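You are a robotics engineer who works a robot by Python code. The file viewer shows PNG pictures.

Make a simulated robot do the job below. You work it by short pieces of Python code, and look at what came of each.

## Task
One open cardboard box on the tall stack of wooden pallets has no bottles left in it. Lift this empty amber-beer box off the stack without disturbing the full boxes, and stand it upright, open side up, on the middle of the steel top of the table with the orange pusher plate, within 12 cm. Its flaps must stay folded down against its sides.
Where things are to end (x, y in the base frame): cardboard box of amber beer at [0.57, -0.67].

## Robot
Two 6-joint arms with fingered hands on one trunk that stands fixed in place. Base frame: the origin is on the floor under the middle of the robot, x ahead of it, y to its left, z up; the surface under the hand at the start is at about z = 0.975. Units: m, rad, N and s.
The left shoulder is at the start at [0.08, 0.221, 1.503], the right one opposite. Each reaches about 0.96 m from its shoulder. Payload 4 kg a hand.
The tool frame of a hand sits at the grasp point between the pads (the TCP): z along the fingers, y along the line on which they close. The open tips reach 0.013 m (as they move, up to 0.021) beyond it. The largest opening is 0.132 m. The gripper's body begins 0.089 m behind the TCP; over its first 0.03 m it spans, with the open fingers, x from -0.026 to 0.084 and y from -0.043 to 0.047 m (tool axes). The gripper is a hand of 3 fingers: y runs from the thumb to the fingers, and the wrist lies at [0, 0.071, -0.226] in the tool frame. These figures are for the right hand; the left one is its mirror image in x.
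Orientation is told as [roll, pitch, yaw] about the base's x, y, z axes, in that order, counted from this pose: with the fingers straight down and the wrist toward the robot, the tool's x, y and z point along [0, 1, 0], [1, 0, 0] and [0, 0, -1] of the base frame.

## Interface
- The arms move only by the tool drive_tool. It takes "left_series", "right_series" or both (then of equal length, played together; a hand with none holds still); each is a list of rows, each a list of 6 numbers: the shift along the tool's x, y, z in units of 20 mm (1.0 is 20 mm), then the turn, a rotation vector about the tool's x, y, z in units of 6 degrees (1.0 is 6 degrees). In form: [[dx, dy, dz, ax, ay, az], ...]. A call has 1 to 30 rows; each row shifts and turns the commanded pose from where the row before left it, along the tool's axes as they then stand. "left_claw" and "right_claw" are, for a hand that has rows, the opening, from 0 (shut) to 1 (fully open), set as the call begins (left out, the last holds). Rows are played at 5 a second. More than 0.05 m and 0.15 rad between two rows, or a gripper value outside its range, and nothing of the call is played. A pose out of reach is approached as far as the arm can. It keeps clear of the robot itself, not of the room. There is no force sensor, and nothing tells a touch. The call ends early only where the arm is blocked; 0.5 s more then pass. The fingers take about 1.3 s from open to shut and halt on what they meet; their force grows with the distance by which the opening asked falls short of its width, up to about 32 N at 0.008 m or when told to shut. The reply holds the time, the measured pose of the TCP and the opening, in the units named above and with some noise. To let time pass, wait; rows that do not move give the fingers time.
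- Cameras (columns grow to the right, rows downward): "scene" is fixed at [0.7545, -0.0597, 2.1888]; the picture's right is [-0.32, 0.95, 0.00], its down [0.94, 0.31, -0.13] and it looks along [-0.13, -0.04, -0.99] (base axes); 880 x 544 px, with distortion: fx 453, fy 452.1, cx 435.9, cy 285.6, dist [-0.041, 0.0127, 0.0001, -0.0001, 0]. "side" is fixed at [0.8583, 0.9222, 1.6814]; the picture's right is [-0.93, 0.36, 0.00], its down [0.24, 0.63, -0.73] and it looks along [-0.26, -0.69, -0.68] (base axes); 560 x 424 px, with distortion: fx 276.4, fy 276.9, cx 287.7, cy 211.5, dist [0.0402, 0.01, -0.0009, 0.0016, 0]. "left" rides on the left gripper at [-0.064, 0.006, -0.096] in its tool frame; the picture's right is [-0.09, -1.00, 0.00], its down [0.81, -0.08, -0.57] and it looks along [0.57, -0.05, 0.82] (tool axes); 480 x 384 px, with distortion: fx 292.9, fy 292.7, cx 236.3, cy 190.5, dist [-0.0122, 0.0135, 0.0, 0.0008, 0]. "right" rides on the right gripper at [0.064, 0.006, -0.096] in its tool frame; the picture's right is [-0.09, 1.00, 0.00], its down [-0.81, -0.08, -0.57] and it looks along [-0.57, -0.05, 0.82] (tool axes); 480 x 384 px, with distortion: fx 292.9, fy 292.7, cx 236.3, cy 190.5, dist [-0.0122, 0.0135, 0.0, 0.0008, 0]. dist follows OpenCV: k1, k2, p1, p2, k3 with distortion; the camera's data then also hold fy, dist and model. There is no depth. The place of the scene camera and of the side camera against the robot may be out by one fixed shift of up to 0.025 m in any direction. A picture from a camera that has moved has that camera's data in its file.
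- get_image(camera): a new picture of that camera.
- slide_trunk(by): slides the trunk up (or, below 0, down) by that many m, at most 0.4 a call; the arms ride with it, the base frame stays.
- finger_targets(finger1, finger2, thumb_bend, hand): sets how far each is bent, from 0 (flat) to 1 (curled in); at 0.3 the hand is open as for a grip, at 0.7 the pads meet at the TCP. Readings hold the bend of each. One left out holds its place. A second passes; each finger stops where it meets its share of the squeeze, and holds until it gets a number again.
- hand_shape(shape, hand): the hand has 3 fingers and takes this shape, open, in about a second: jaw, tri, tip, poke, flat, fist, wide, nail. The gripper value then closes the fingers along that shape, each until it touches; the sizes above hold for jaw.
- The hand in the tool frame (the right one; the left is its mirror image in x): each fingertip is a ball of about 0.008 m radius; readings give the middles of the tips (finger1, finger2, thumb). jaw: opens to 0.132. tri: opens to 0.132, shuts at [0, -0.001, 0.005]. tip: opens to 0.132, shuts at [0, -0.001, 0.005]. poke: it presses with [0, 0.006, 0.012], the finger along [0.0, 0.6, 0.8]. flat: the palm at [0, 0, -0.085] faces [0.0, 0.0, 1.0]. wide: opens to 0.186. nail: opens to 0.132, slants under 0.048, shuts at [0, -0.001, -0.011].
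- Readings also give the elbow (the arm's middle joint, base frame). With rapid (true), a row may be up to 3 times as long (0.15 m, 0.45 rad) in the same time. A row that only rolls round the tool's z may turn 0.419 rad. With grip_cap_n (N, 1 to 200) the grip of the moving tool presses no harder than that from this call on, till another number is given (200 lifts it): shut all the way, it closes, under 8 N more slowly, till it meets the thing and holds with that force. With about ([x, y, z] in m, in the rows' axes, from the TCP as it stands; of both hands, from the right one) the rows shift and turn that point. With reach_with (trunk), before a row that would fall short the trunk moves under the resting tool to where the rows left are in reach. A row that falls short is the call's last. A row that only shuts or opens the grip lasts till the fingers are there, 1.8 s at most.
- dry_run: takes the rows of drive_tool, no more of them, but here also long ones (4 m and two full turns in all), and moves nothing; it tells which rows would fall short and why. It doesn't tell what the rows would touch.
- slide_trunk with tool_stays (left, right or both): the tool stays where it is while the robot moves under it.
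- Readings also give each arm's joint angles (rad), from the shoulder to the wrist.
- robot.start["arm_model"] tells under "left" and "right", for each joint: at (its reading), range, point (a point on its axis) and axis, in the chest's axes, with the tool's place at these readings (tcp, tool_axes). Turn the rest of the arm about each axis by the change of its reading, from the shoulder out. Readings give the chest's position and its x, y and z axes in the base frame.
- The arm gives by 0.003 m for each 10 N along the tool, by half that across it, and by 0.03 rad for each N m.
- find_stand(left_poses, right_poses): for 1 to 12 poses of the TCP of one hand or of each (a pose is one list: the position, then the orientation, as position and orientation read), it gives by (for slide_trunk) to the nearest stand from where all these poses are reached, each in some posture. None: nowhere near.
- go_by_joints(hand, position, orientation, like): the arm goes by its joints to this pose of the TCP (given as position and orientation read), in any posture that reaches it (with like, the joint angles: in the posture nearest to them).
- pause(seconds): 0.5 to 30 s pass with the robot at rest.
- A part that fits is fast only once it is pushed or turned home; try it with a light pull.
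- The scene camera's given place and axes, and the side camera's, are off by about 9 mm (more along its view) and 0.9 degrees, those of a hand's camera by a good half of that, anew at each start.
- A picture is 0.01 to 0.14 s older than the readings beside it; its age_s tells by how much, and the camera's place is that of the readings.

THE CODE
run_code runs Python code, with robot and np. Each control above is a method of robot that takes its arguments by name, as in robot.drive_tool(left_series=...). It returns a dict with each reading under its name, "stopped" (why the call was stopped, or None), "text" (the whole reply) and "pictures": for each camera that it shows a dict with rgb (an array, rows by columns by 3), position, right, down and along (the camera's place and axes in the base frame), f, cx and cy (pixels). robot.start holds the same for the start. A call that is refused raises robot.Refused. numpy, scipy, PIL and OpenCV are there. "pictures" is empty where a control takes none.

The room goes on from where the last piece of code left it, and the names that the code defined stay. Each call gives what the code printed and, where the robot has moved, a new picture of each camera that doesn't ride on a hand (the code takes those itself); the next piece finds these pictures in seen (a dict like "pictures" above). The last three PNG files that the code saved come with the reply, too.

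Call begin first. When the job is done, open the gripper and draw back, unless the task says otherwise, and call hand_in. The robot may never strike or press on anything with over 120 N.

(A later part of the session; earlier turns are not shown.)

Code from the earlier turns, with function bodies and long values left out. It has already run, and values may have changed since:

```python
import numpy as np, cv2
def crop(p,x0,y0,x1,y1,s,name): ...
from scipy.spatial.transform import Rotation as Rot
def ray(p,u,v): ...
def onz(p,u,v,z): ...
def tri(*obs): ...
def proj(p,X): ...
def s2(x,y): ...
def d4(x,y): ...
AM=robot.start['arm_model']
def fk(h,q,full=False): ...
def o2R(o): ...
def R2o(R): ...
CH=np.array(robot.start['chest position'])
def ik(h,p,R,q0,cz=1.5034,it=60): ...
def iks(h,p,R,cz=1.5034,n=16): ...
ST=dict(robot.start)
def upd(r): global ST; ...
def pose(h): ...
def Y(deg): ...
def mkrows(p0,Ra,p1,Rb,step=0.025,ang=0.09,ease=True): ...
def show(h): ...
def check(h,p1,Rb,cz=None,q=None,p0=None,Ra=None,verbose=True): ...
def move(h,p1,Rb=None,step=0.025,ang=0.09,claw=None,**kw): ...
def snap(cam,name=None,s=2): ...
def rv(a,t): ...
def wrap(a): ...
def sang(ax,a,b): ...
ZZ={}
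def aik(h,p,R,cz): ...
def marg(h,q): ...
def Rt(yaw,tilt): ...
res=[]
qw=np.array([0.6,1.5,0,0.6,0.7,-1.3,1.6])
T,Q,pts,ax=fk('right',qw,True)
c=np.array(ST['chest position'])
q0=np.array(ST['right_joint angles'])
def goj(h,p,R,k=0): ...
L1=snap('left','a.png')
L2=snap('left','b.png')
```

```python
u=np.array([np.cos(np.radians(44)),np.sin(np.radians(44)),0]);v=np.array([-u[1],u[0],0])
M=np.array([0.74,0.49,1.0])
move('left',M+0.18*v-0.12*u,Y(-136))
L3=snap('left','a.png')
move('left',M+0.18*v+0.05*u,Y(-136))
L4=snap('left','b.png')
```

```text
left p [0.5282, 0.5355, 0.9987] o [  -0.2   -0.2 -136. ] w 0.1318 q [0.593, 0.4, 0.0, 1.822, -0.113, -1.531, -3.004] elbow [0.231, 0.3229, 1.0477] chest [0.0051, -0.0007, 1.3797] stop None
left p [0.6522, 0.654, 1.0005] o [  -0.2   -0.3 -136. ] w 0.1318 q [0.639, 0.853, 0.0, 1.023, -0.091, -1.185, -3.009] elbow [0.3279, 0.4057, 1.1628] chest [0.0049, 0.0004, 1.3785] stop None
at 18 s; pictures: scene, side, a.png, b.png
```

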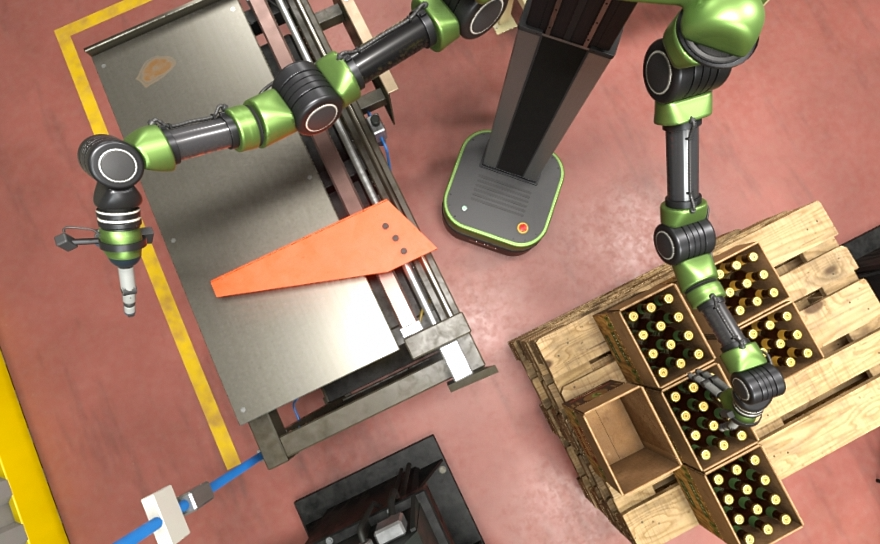

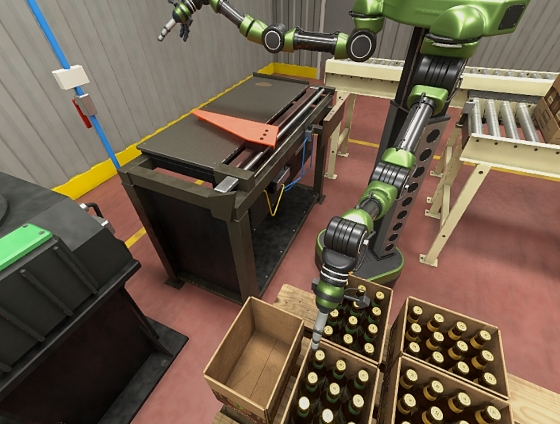

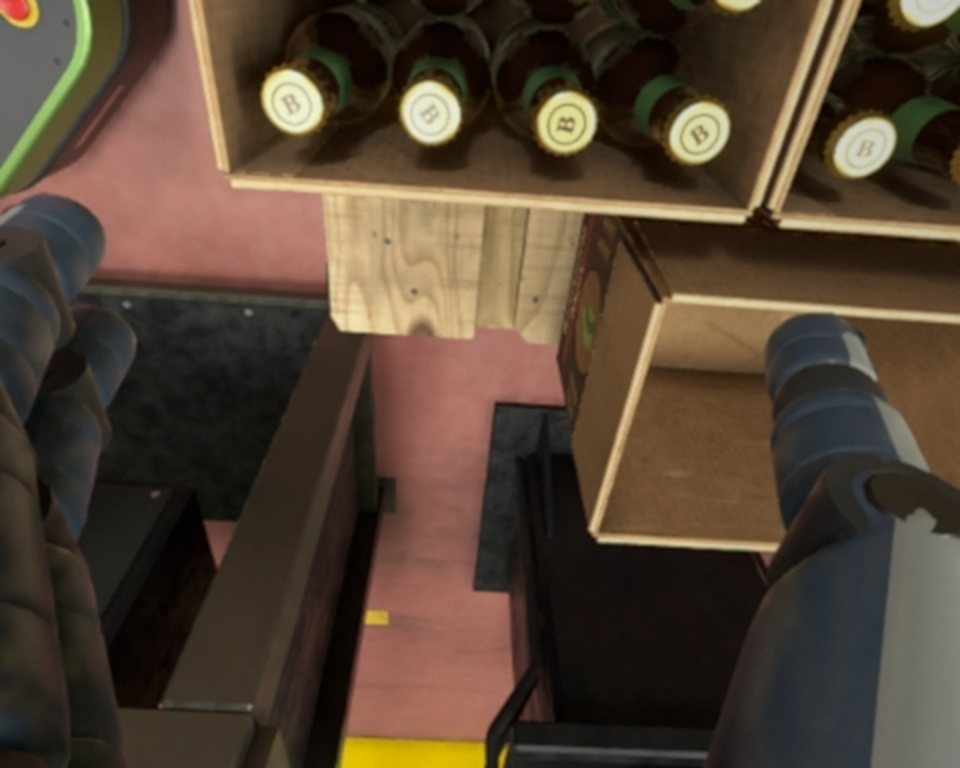

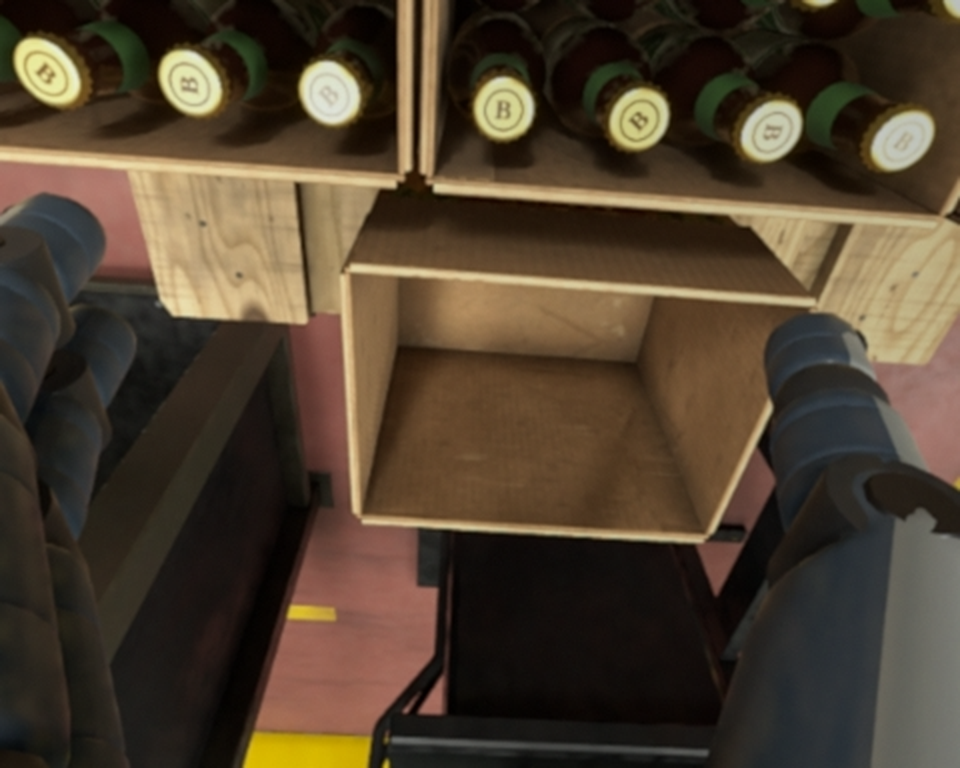

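```python
def h2(p,x,y): return (p,x/2-.5+0.25,y/2-.5+0.25)
A=tri(h2(L1,456,186),h2(L2,448,297),h2(L3,597,536),h2(L4,360,517));print('A',A)
B=tri(h2(L3,664,299),h2(L4,349,271));print('B',B)
Dd=tri(h2(L1,756,208),h2(L2,894,329),h2(L4,705,537));print('D',Dd)
print('C',onz(*h2(L4,812,303),B[0][2]))
print('floor A',tri(h2(L1,462,124),h2(L2,460,174),h2(L3,648,367),h2(L4,398,346)))
print('floor D',tri(h2(L1,678,141),h2(L2,744,195),h2(L4,637,361)))
print('flap low B',tri(h2(L3,636,222),h2(L4,379,193)))
print('nail',tri(h2(L1,322,48),h2(L2,270,75),h2(L3,414,291),h2(L4,240,275)))
d=Dd[0]-A[0];print(np.degrees(np.arctan2(d[1],d[0])),np.linalg.norm(d))
d=B[0]-A[0];print(np.degrees(np.arctan2(d[1],d[0])),np.linalg.norm(d))
```

```text
A (array([0.7929, 0.427 , 0.8098]), [np.float64(0.00019431973958359357), np.float64(9.757988580327827e-05), np.float64(0.0010320528697686398), np.float64(0.0011923318453622555)])
B (array([0.659 , 0.5613, 0.8072]), [np.float64(7.216433526731861e-05), np.float64(7.216433526743577e-05)])
D (array([0.971 , 0.6044, 0.8096]), [np.float64(0.0011831736776384402), np.float64(0.0010613719197272858), np.float64(0.0009875943968564848)])
C [0.8369 0.7399 0.8072]
floor A (array([0.7726, 0.4717, 0.6835]), [np.float64(0.027814828593705692), np.float64(0.021028033320686743), np.float64(0.041040140266837985), np.float64(0.019430338212891744)])
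floor D (array([0.9725, 0.6077, 0.5747]), [np.float64(0.00017930291712169638), np.float64(0.0012855143815504832), np.float64(0.0014608133243166595)])
flap low B (array([0.6531, 0.572 , 0.7148]), [np.float64(0.0013906914122978873), np.float64(0.0013906914122980788)])
nail (array([0.6378, 0.3638, 0.5676]), [np.float64(0.00037268751219443006), np.float64(0.000858182386157113), np.float64(0.0006578588005570338), np.float64(0.0005649118493890344)])
44.88022337318259 0.2514057581084406
134.90596250027633 0.18966169172425318
at 18 s; pictures: none, as the robot has not moved
```

```python
u=np.array([np.cos(np.radians(44.9)),np.sin(np.radians(44.9)),0]);v=np.array([-u[1],u[0],0])
G=(A[0]+B[0])/2;print(G)
RG=Y(44.9-180)
move('left',[G[0],G[1],0.98],RG)
upd(robot.slide_trunk(by=-0.11));show('left');show('right')
r=upd(robot.drive_tool(left_series=[[0]*6]*8,left_claw=0.05));print(ST['left_bend'],ST['left_fingertips'],ST['left_grip_width'])
snap('left','a.png')
p=snap('side');crop(p,200,200,340,340,6,'c.png')
r=upd(robot.drive_tool(left_series=[[0]*6]*5,left_claw=0.45));print(ST['left_bend'],ST['left_fingertips'],ST['left_grip_width'])
L5=snap('left','b.png')
```

```text
[0.7259 0.4942 0.8085]
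left p [0.726, 0.4932, 0.9804] o [   0.1    0.1 -135.6] w 0.1318 q [0.363, 0.791, 0.0, 1.082, -0.276, -1.223, -2.721] elbow [0.3565, 0.325, 1.1433] chest [0.0046, -0.0009, 1.379] stop None
left p [0.7254, 0.4946, 0.872] o [   0.2    0.1 -135.6] w 0.1318 q [0.363, 0.794, 0.0, 1.082, -0.274, -1.225, -2.721] elbow [0.3527, 0.3262, 1.0346] chest [0.0042, -0.0009, 1.2682] stop None
right p [0.8197, -0.6476, 1.2597] o [  40.6    7.  -133.4] w 0.1321 q [0.606, 1.487, 0.0, 0.641, 0.703, -1.318, 1.616] elbow [0.3886, -0.4337, 1.2761] chest [0.0042, -0.0009, 1.2682] stop None
[0.68, 0.68, 0.68] [[-0.0126, 0.0116, 0.0052], [0.0123, 0.0109, 0.0046], [0.0005, -0.012, 0.0037]] 0.0061
[0.52, 0.52, 0.53] [[-0.0121, 0.0371, 0.0046], [0.012, 0.0376, 0.0053], [0.0003, -0.0375, 0.0042]] 0.0583
at 28 s; pictures: scene, side, a.png, c.png, b.png
```

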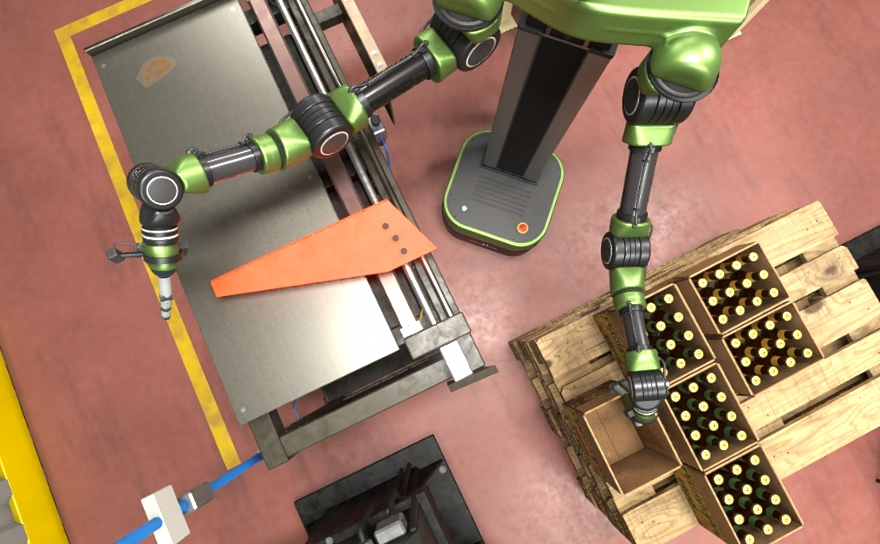

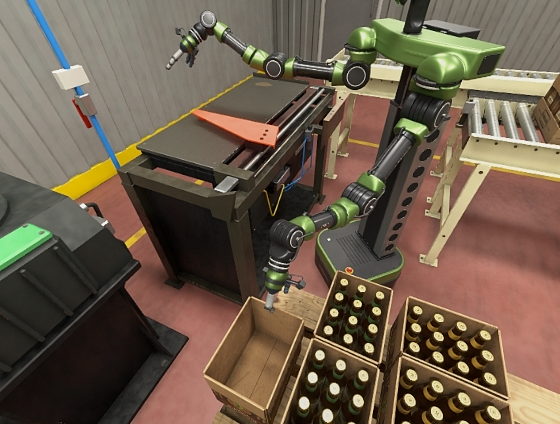

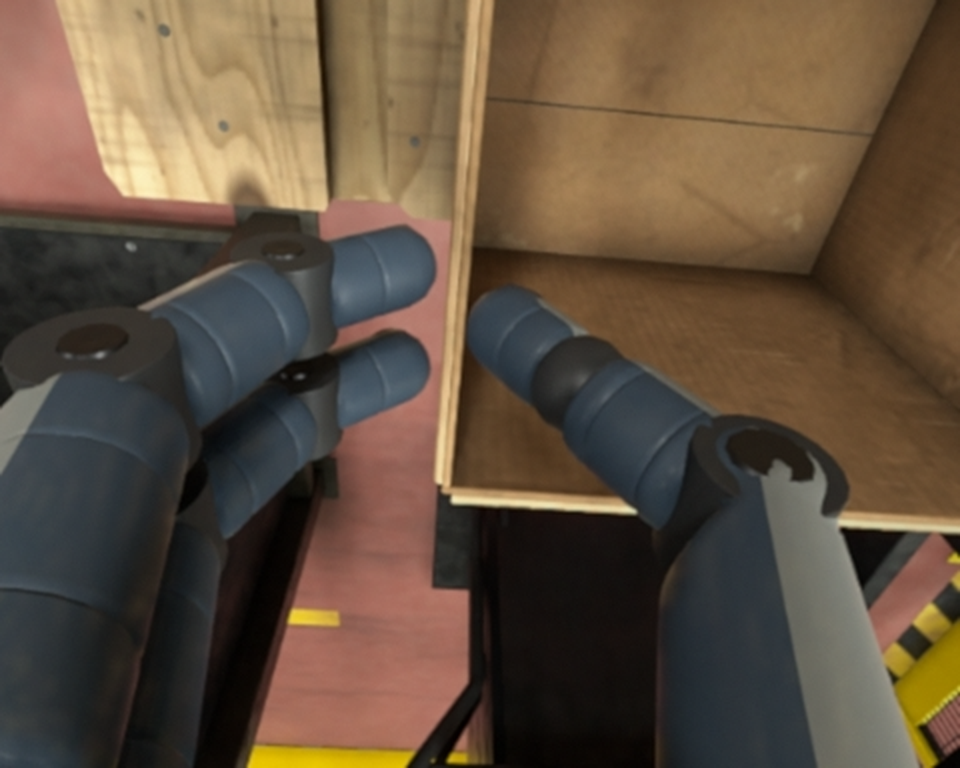

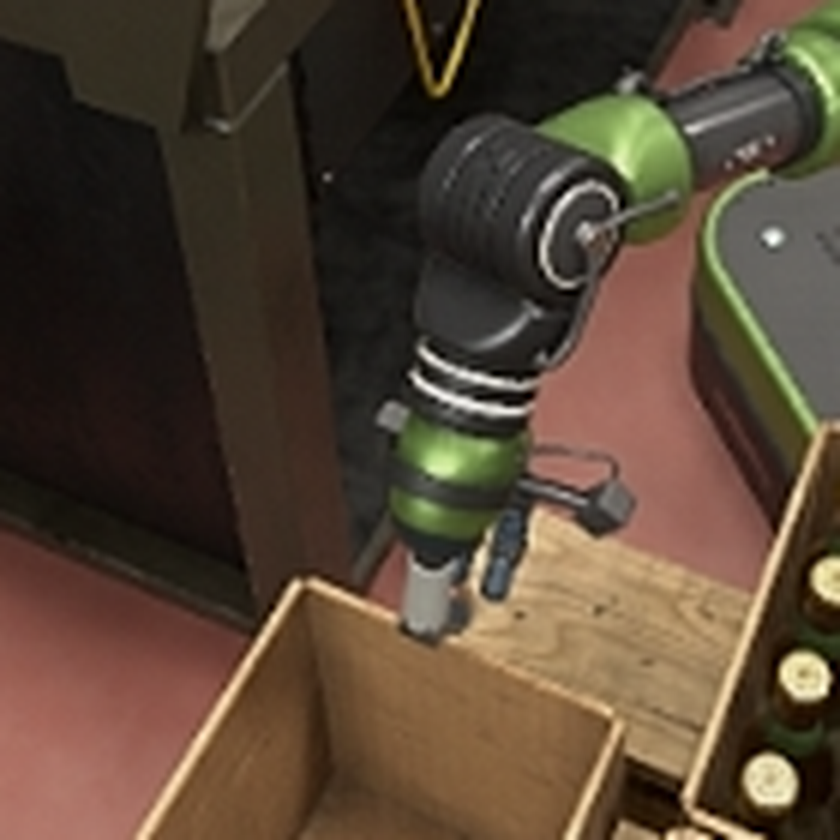

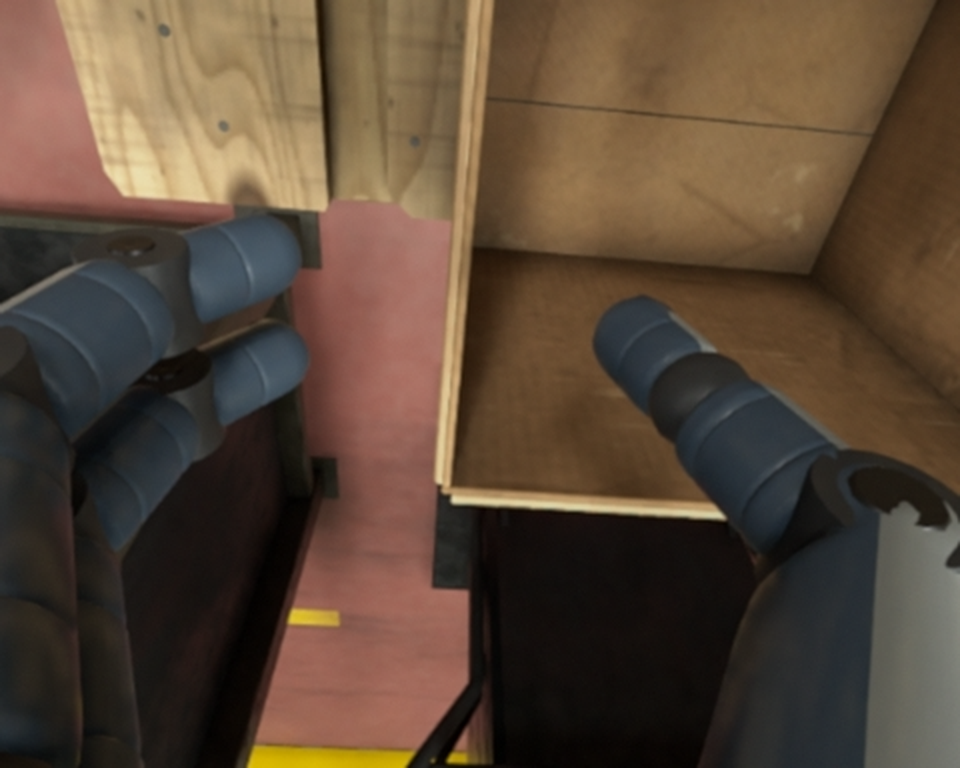

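```python
def totool(h,p,x,y,xp=0.0):
    o,d=ray(*h2(p,x,y));t,R=pose(h);o=R.T@(o-t);d=R.T@d
    return o+d*(xp-o[0])/d[0]
for q in [(505,322),(470,320),(535,395),(565,440),(655,525),(660,600),(660,768),(770,768)]: print('thumb',q,totool('left',L5,*q))
for q in [(395,265),(435,265),(335,325),(300,355),(200,430),(185,500),(160,620),(130,768)]: print('f1',q,totool('left',L5,*q,-0.012))
for q in [(481,0),(463,230),(444,485)]: print('rim',onz(*h2(L5,*q),0.809),(onz(*h2(L5,*q),0.809)-G)@u)
```

```text
thumb (505, 322) [ 0.     -0.0076  0.0219]
thumb (470, 320) [0.     0.0003 0.0215]
thumb (535, 395) [ 0.     -0.0121 -0.0054]
thumb (565, 440) [ 0.     -0.0161 -0.0179]
thumb (655, 525) [ 0.     -0.0272 -0.0359]
thumb (660, 600) [ 0.     -0.0245 -0.0487]
thumb (660, 768) [ 0.     -0.0192 -0.0684]
thumb (770, 768) [ 0.     -0.0309 -0.0679]
f1 (395, 265) [-0.012   0.0173  0.021 ]
f1 (435, 265) [-0.012   0.0089  0.0227]
f1 (335, 325) [-0.012   0.0248 -0.0057]
f1 (300, 355) [-0.012   0.0284 -0.0159]
f1 (200, 430) [-0.012   0.0367 -0.0354]
f1 (185, 500) [-0.012   0.0339 -0.0475]
f1 (160, 620) [-0.012   0.0303 -0.0624]
f1 (130, 768) [-0.012   0.0273 -0.0746]
rim [0.6818 0.5336 0.809 ] -0.0034193377785601453
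rim [0.7195 0.4957 0.809 ] -0.00343918468890214
rim [0.7892 0.4261 0.809 ] -0.0031997152475206733
at 28 s; pictures: none, as the robot has not moved
```

```python
RG2=RG@rv([1,0,0],np.radians(11))
g=G-0.002*u
print(aik('left',[g[0],g[1],0.744],RG2,1.268)[0])
move('left',[g[0],g[1],0.85],RG2,step=0.015,ang=0.05)
move('left',[g[0],g[1],0.744],RG2,step=0.012)
L6=snap('left','a.png')
p=snap('side');crop(p,190,230,350,390,6,'b.png')
```

```text
[ 0.3314  0.6388  0.      0.9261 -0.497  -0.7944 -2.4825]
left p [0.7254, 0.4935, 0.8506] o [   0.1   11.5 -134.6] w 0.0583 q [0.33, 0.646, 0.0, 1.232, -0.405, -1.072, -2.635] elbow [0.3205, 0.3039, 0.9922] chest [0.0044, -0.0011, 1.2682] stop None
left p [0.7243, 0.492, 0.7439] o [  -0.5   10.8 -135.2] w 0.0583 q [0.33, 0.632, 0.0, 0.949, -0.492, -0.81, -2.492] elbow [0.3185, 0.3018, 0.989] chest [0.0045, -0.0011, 1.2682] stop None
at 32 s; pictures: scene, side, a.png, b.png
```

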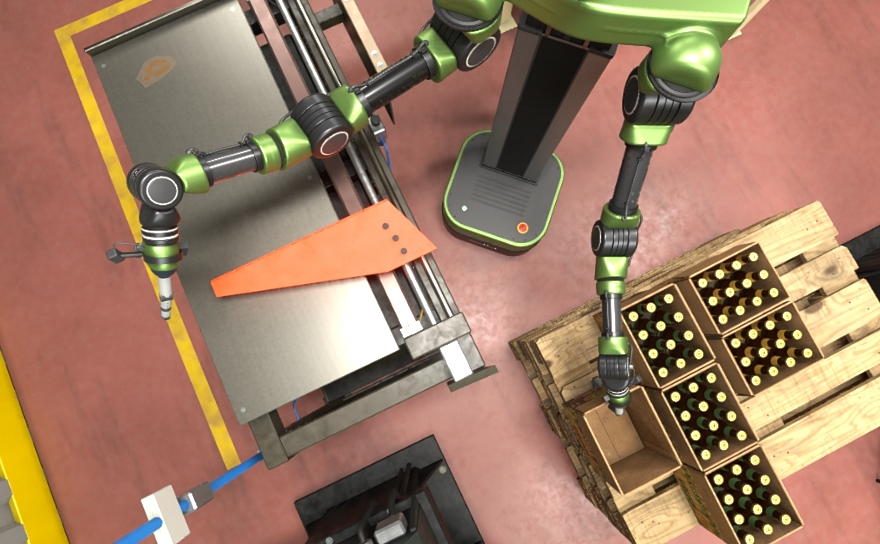

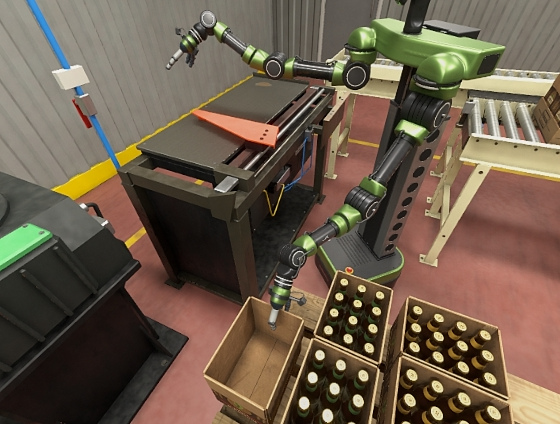

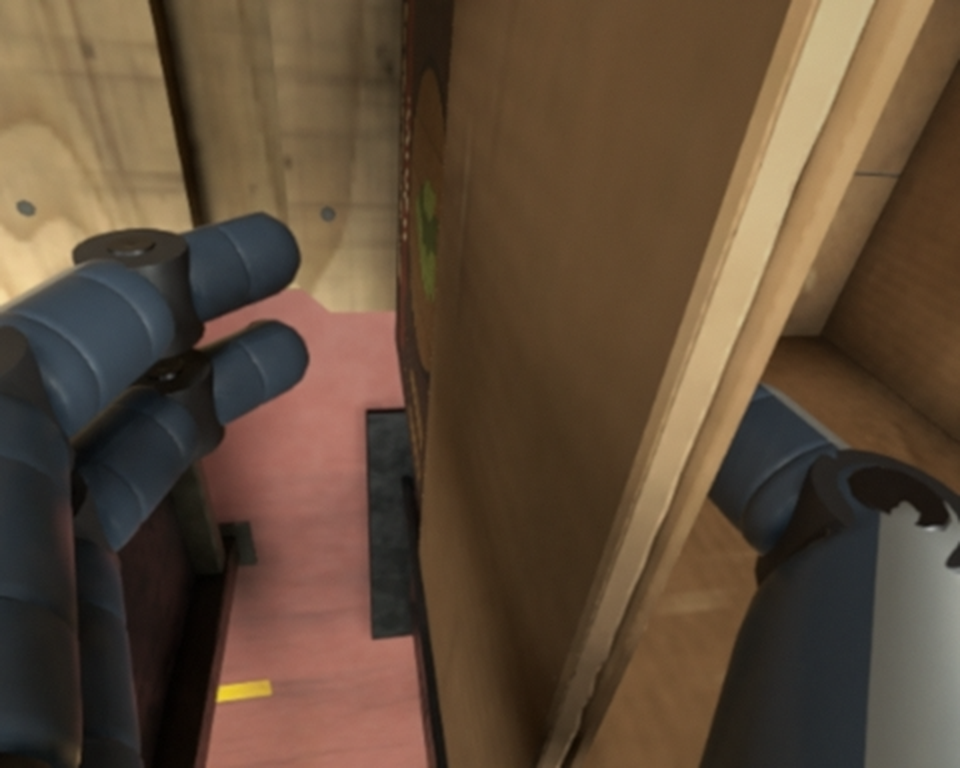

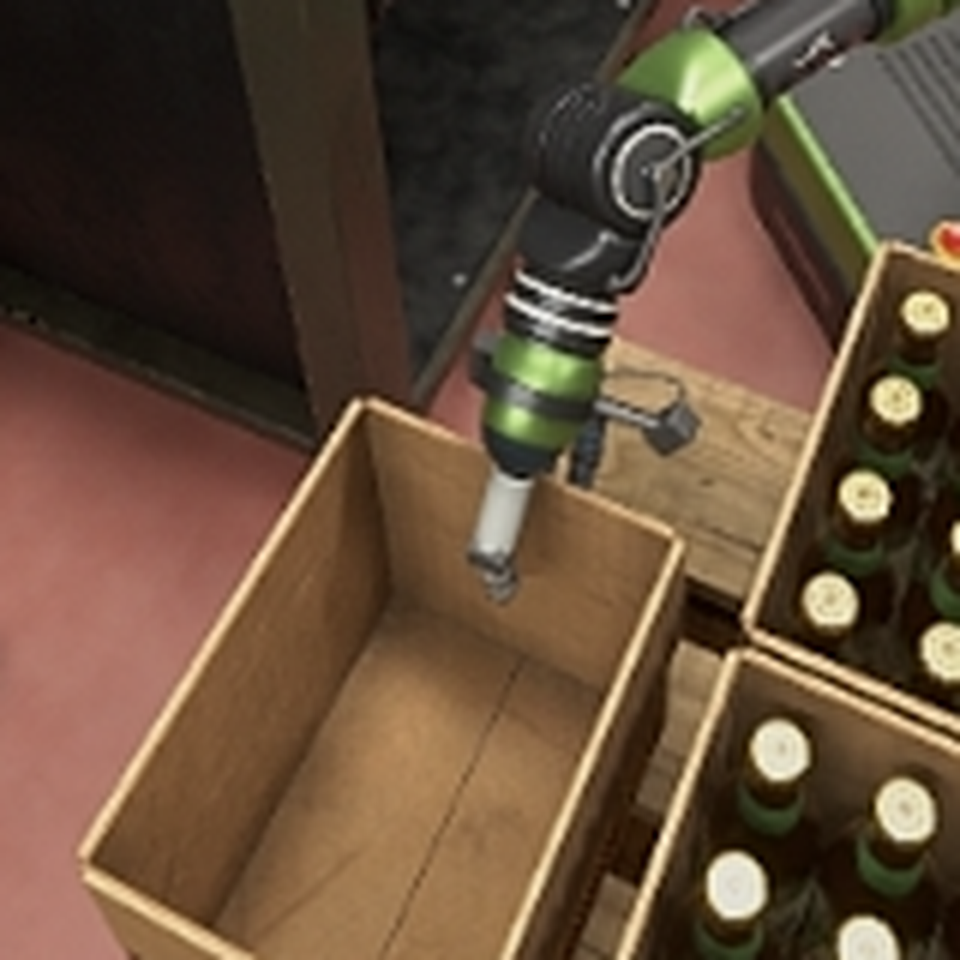

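```python
r=upd(robot.drive_tool(left_series=[[0]*6]*4,left_claw=0.2));print(ST['left_bend'],ST['left_fingertips'],ST['left_grip_width'])
r=upd(robot.drive_tool(left_series=[[0]*6]*8,left_claw=0.0));print(ST['left_bend'],ST['left_fingertips'],ST['left_grip_width']);show('left')
L7=snap('left','a.png')
p=snap('side');crop(p,190,230,350,390,6,'b.png')
```

```text
[0.62, 0.62, 0.63] [[-0.012, 0.0207, 0.0051], [0.0115, 0.0203, 0.0046], [-0.0002, -0.0222, 0.0044]] 0.0251
[0.7, 0.7, 0.69] [[-0.012, 0.0082, 0.0049], [0.012, 0.0079, 0.0041], [0.0002, -0.009, 0.0032]] 0.0035
left p [0.7243, 0.4919, 0.7434] o [  -0.5   10.5 -135.2] w 0.0035 q [0.33, 0.634, 0.0, 0.946, -0.487, -0.812, -2.494] elbow [0.3203, 0.3053, 0.9878] chest [0.0046, -0.0009, 1.2682] stop None
at 37 s; pictures: scene, side, a.png, b.png
```

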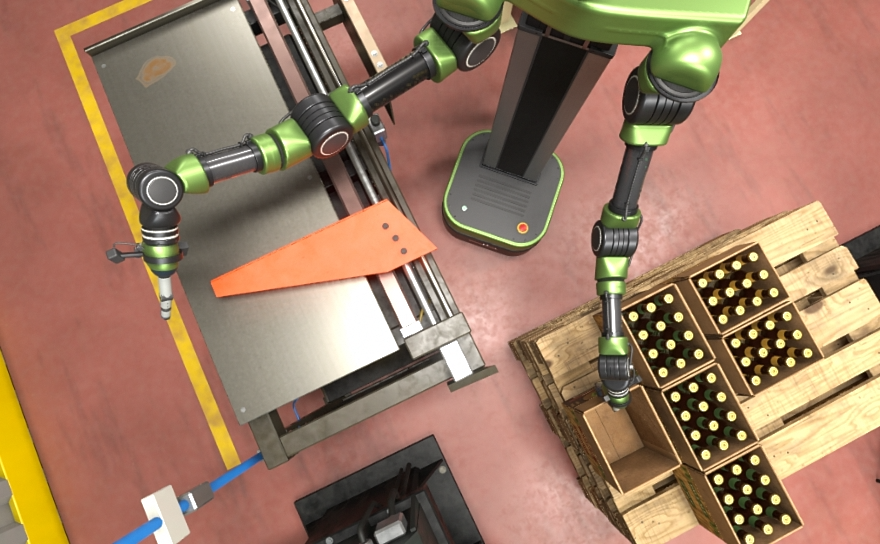

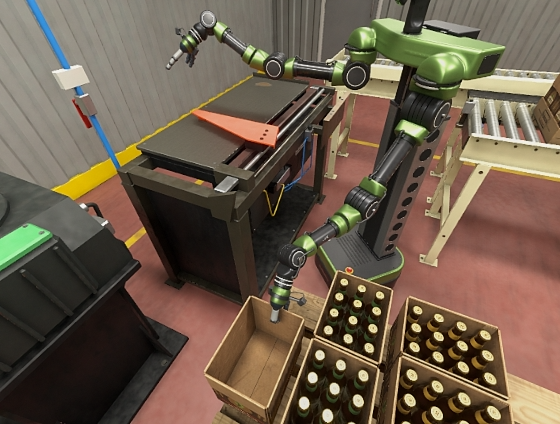

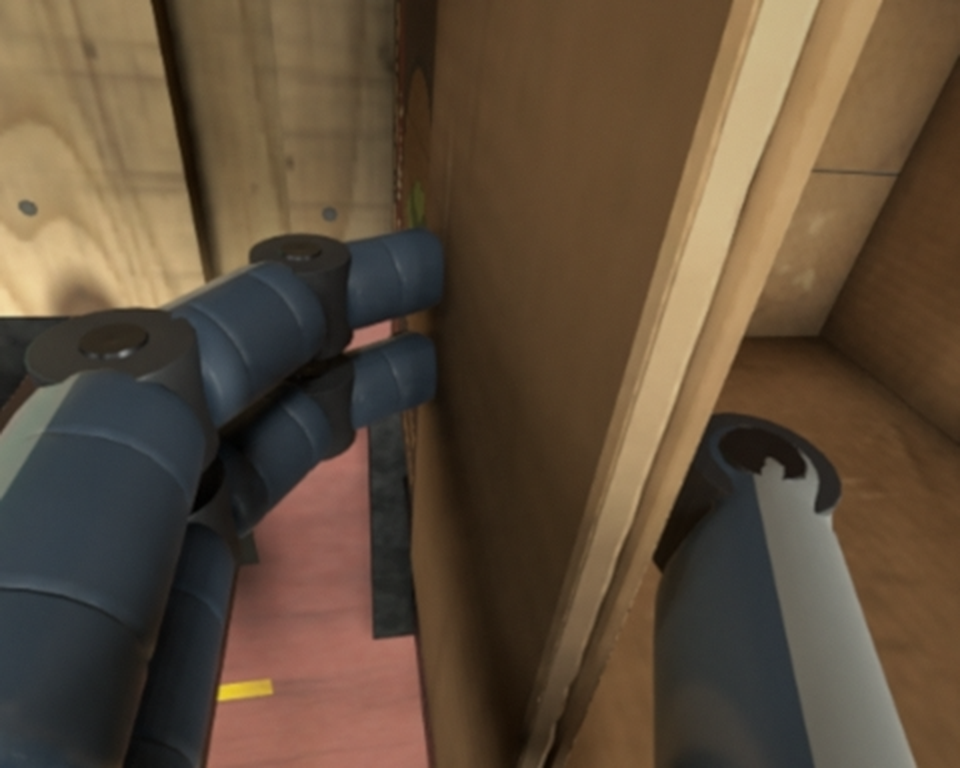

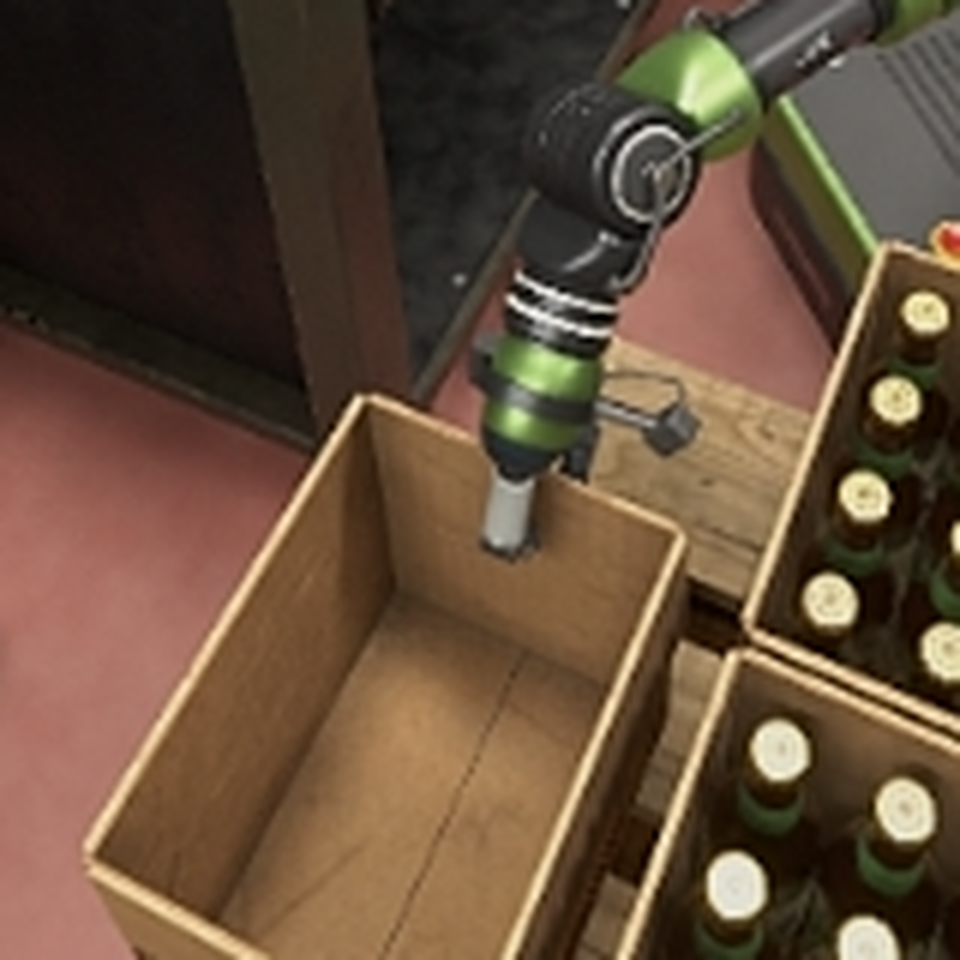

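```python
p0,R=pose('left')
move('left',p0+[0,0,0.04]-0.005*v,RG2,step=0.006)
print(ST['left_bend'],ST['left_fingertips'])
L8=snap('left','a.png')
p=snap('side');crop(p,180,240,364,424,5,'b.png')
p2=snap('scene');crop(p2,540,340,740,540,5,'c.png')
```

```text
left p [0.7275, 0.489, 0.7855] o [   0.3   11.  -135. ] w 0.0034 q [0.325, 0.623, 0.0, 1.084, -0.445, -0.913, -2.553] elbow [0.3164, 0.3015, 0.9851] chest [0.0047, -0.0009, 1.2682] stop None
[0.7, 0.7, 0.69] [[-0.0122, 0.008, 0.0038], [0.012, 0.0079, 0.0041], [-0.0005, -0.0104, 0.0024]]
at 39 s; pictures: scene, side, a.png, b.png, c.png
```

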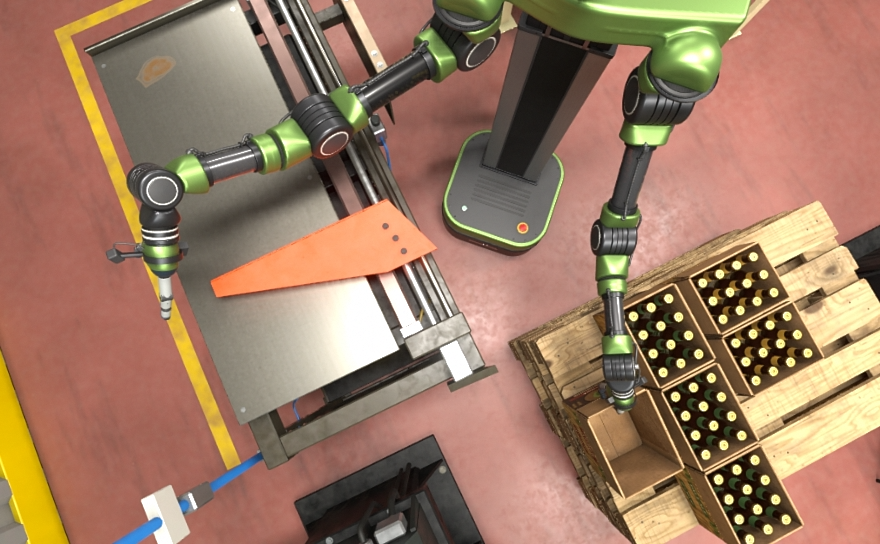

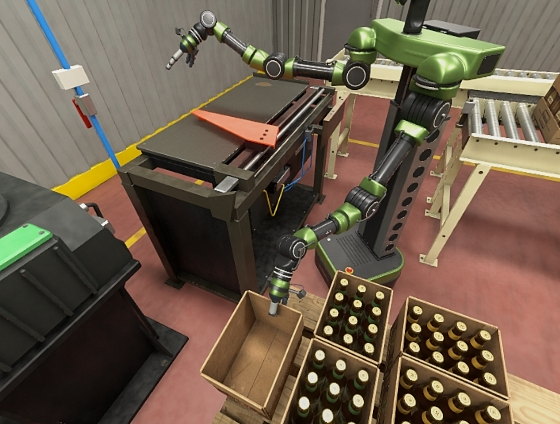

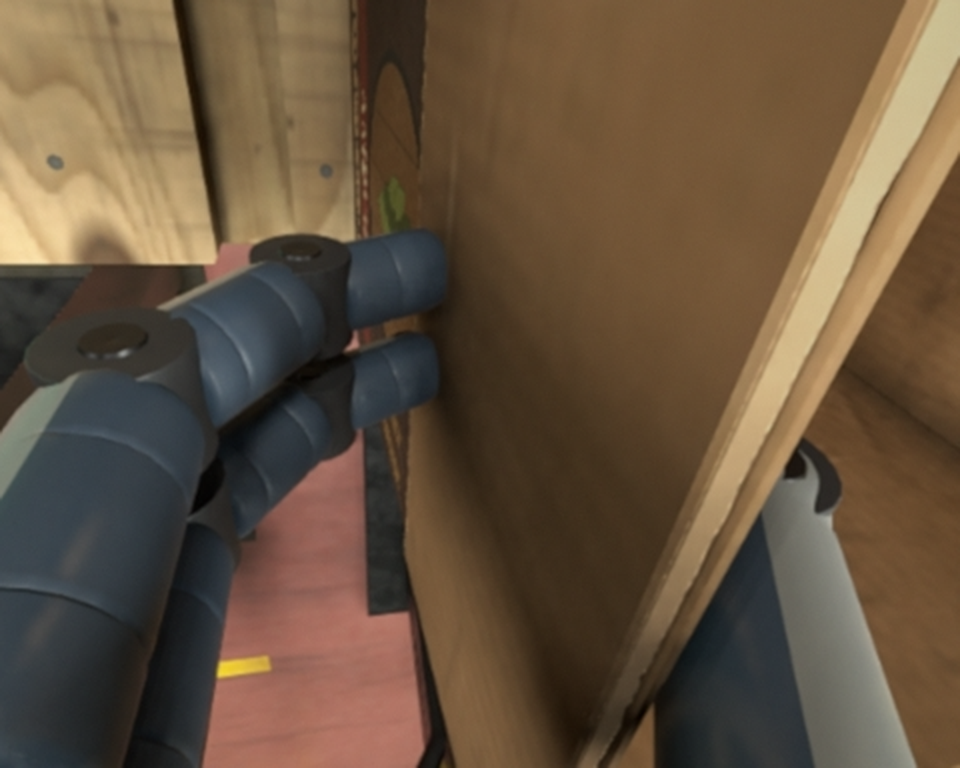

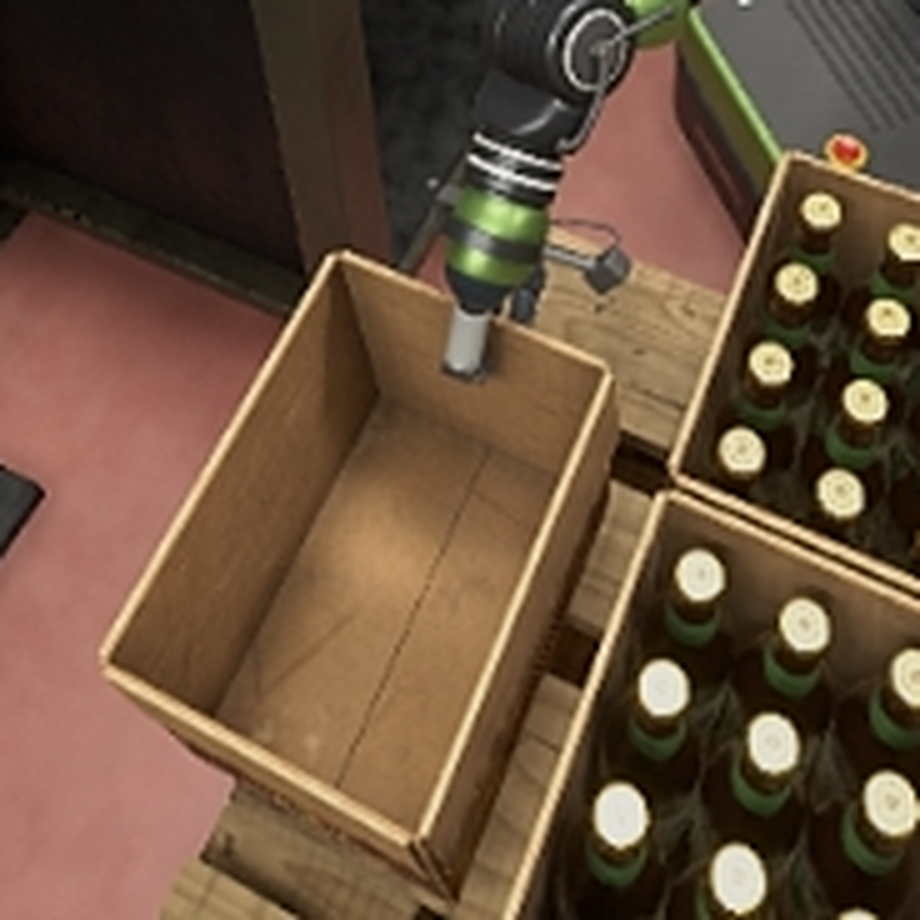

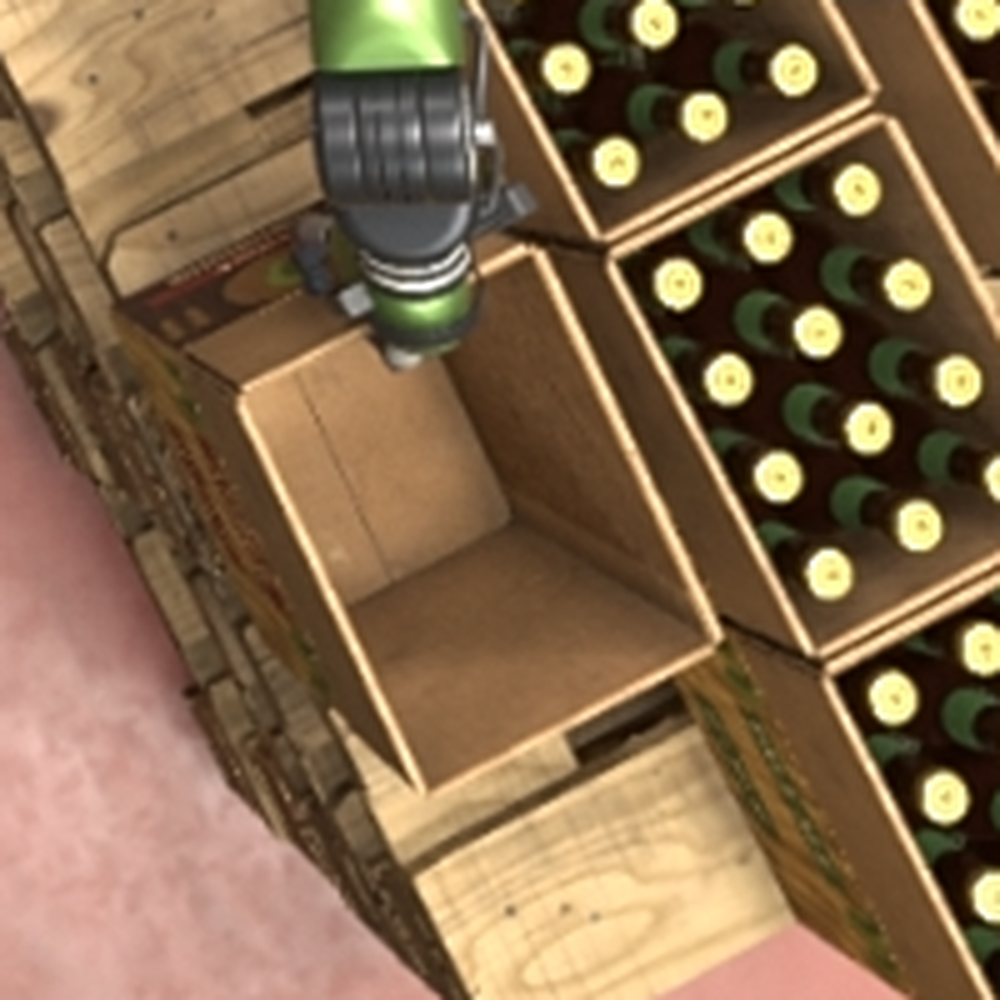

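```python
p0,R=pose('left')
move('left',p0+[0,0,0.05]-0.005*v,RG2,step=0.008)
print(ST['left_bend'],ST['left_fingertips'])
L9=snap('left','a.png')
p=snap('side');crop(p,180,240,364,424,5,'b.png')
p2=snap('scene');crop(p2,540,340,740,540,5,'c.png')
```

```text
left p [0.7306, 0.4857, 0.8326] o [   0.1   11.3 -135. ] w 0.0034 q [0.316, 0.642, 0.0, 1.196, -0.419, -1.035, -2.609] elbow [0.3222, 0.3013, 0.9898] chest [0.0047, -0.0009, 1.2682] stop None
[0.7, 0.7, 0.69] [[-0.0122, 0.008, 0.0038], [0.012, 0.0079, 0.0041], [-0.0005, -0.0104, 0.0024]]
at 41 s; pictures: scene, side, a.png, b.png, c.png
```

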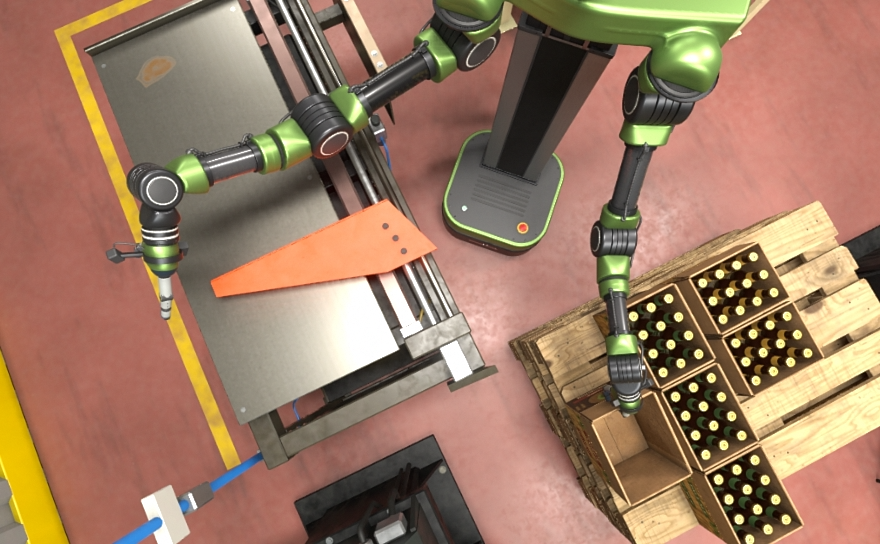

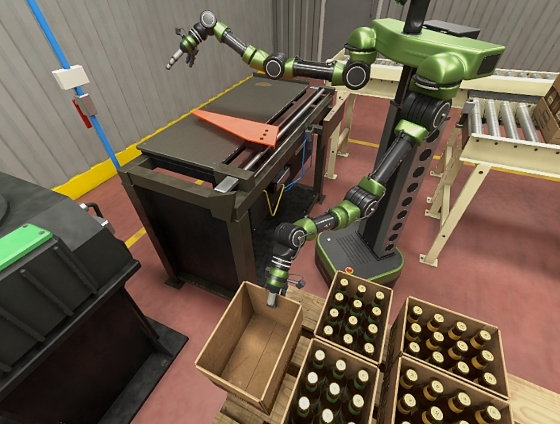

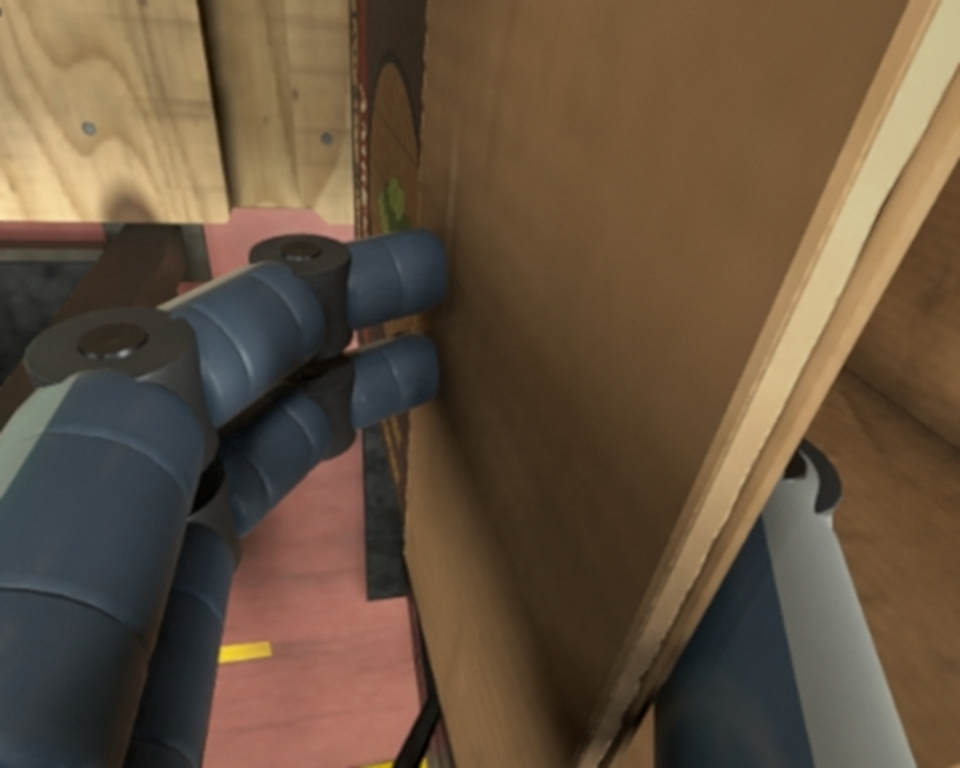

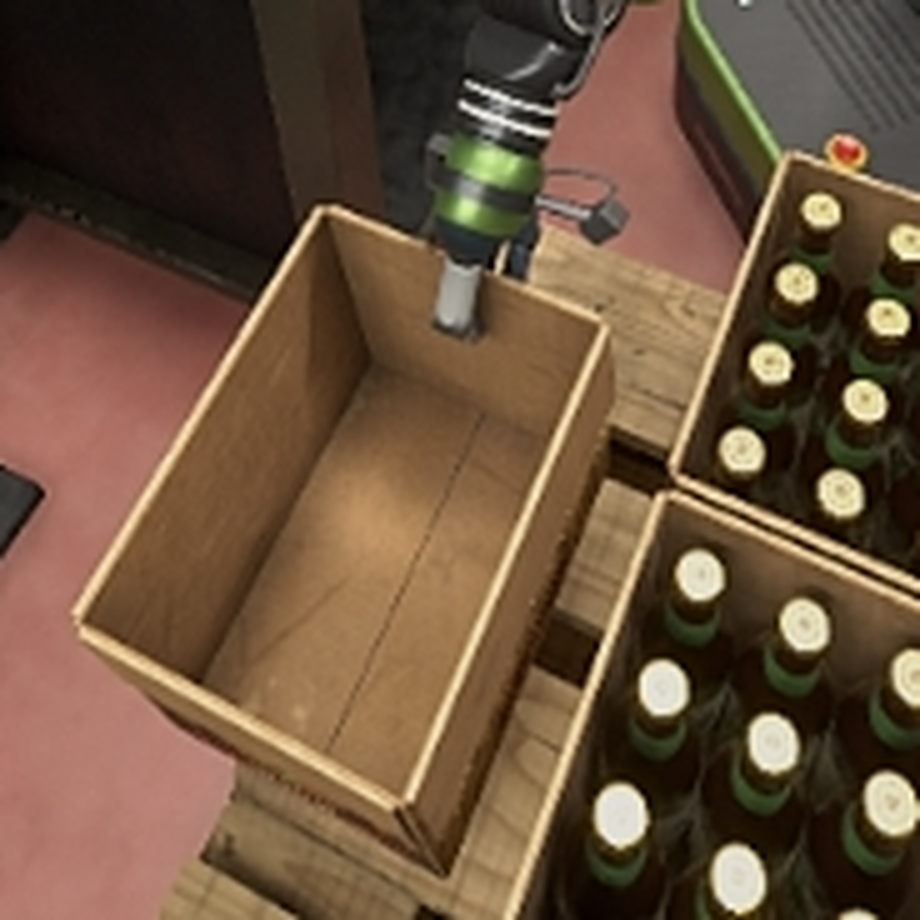

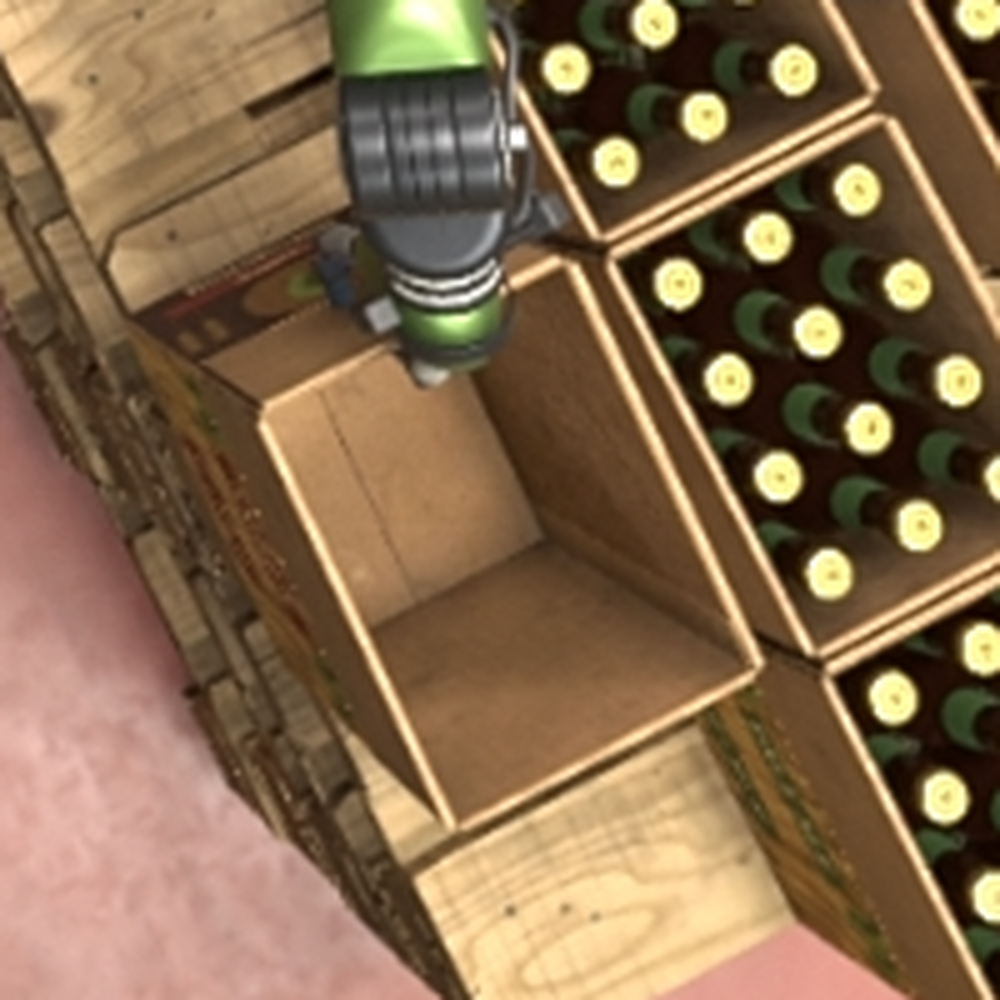

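```python
sc=[(262,416),(570,258),(759,664),(455,826)]
sd=[(326,208),(604,324),(404,808),(80,620)]
pts=[tri((p2,540+a[0]/5-.5,340+a[1]/5-.5),(p,180+b[0]/5-.5,240+b[1]/5-.5))[0] for a,b in zip(sc,sd)]
old=np.array([[0.8042,0.415,0.8347],[0.6708,0.5521,0.8374],[0.8522,0.7307,0.8312],[0.9858,0.5892,0.8226]])
dl=np.array(pts)-old;print(dl)
print('pitch',np.degrees((dl[:2,2].mean()-dl[2:,2].mean())/0.252),'roll',np.degrees((dl[[1,2],2].mean()-dl[[0,3],2].mean())/0.19))
p0,R=pose('left')
RG3=RG@rv([1,0,0],np.radians(16))
move('left',p0+[0,0,0.04],RG3,step=0.008,ang=0.02)
upd(robot.slide_trunk(by=0.15));show('left')
upd(robot.slide_trunk(by=0.16));show('left');show('right')
L10=snap('left','a.png')
```

```text
[[ 0.009  -0.0043  0.0899]
 [ 0.009  -0.0034  0.0915]
 [ 0.0058 -0.0066  0.065 ]
 [ 0.0067 -0.0045  0.0725]]
pitch 4.991892274517423 roll -0.8851679539802348
left p [0.7293, 0.4843, 0.8745] o [   0.1   16.  -135.2] w 0.0033 q [0.304, 0.616, 0.0, 1.328, -0.45, -1.066, -2.627] elbow [0.3173, 0.2943, 0.9885] chest [0.0047, -0.0009, 1.2682] stop None
left p [0.7307, 0.4854, 1.0239] o [   0.1   16.  -135.2] w 0.0033 q [0.304, 0.616, 0.0, 1.328, -0.45, -1.068, -2.627] elbow [0.3186, 0.2946, 1.133] chest [0.0053, -0.0005, 1.4176] stop None
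left p [0.7304, 0.4847, 1.183] o [   0.1   16.  -135.2] w 0.0033 q [0.304, 0.614, 0.0, 1.33, -0.45, -1.066, -2.627] elbow [0.3141, 0.2946, 1.2961] chest [0.0066, -0.0, 1.5786] stop None
right p [0.8225, -0.6472, 1.5674] o [  40.6    7.  -133.4] w 0.1321 q [0.606, 1.482, 0.0, 0.648, 0.703, -1.321, 1.616] elbow [0.3878, -0.4365, 1.579] chest [0.0066, -0.0, 1.5786] stop None
at 48 s; pictures: scene, side, a.png
```

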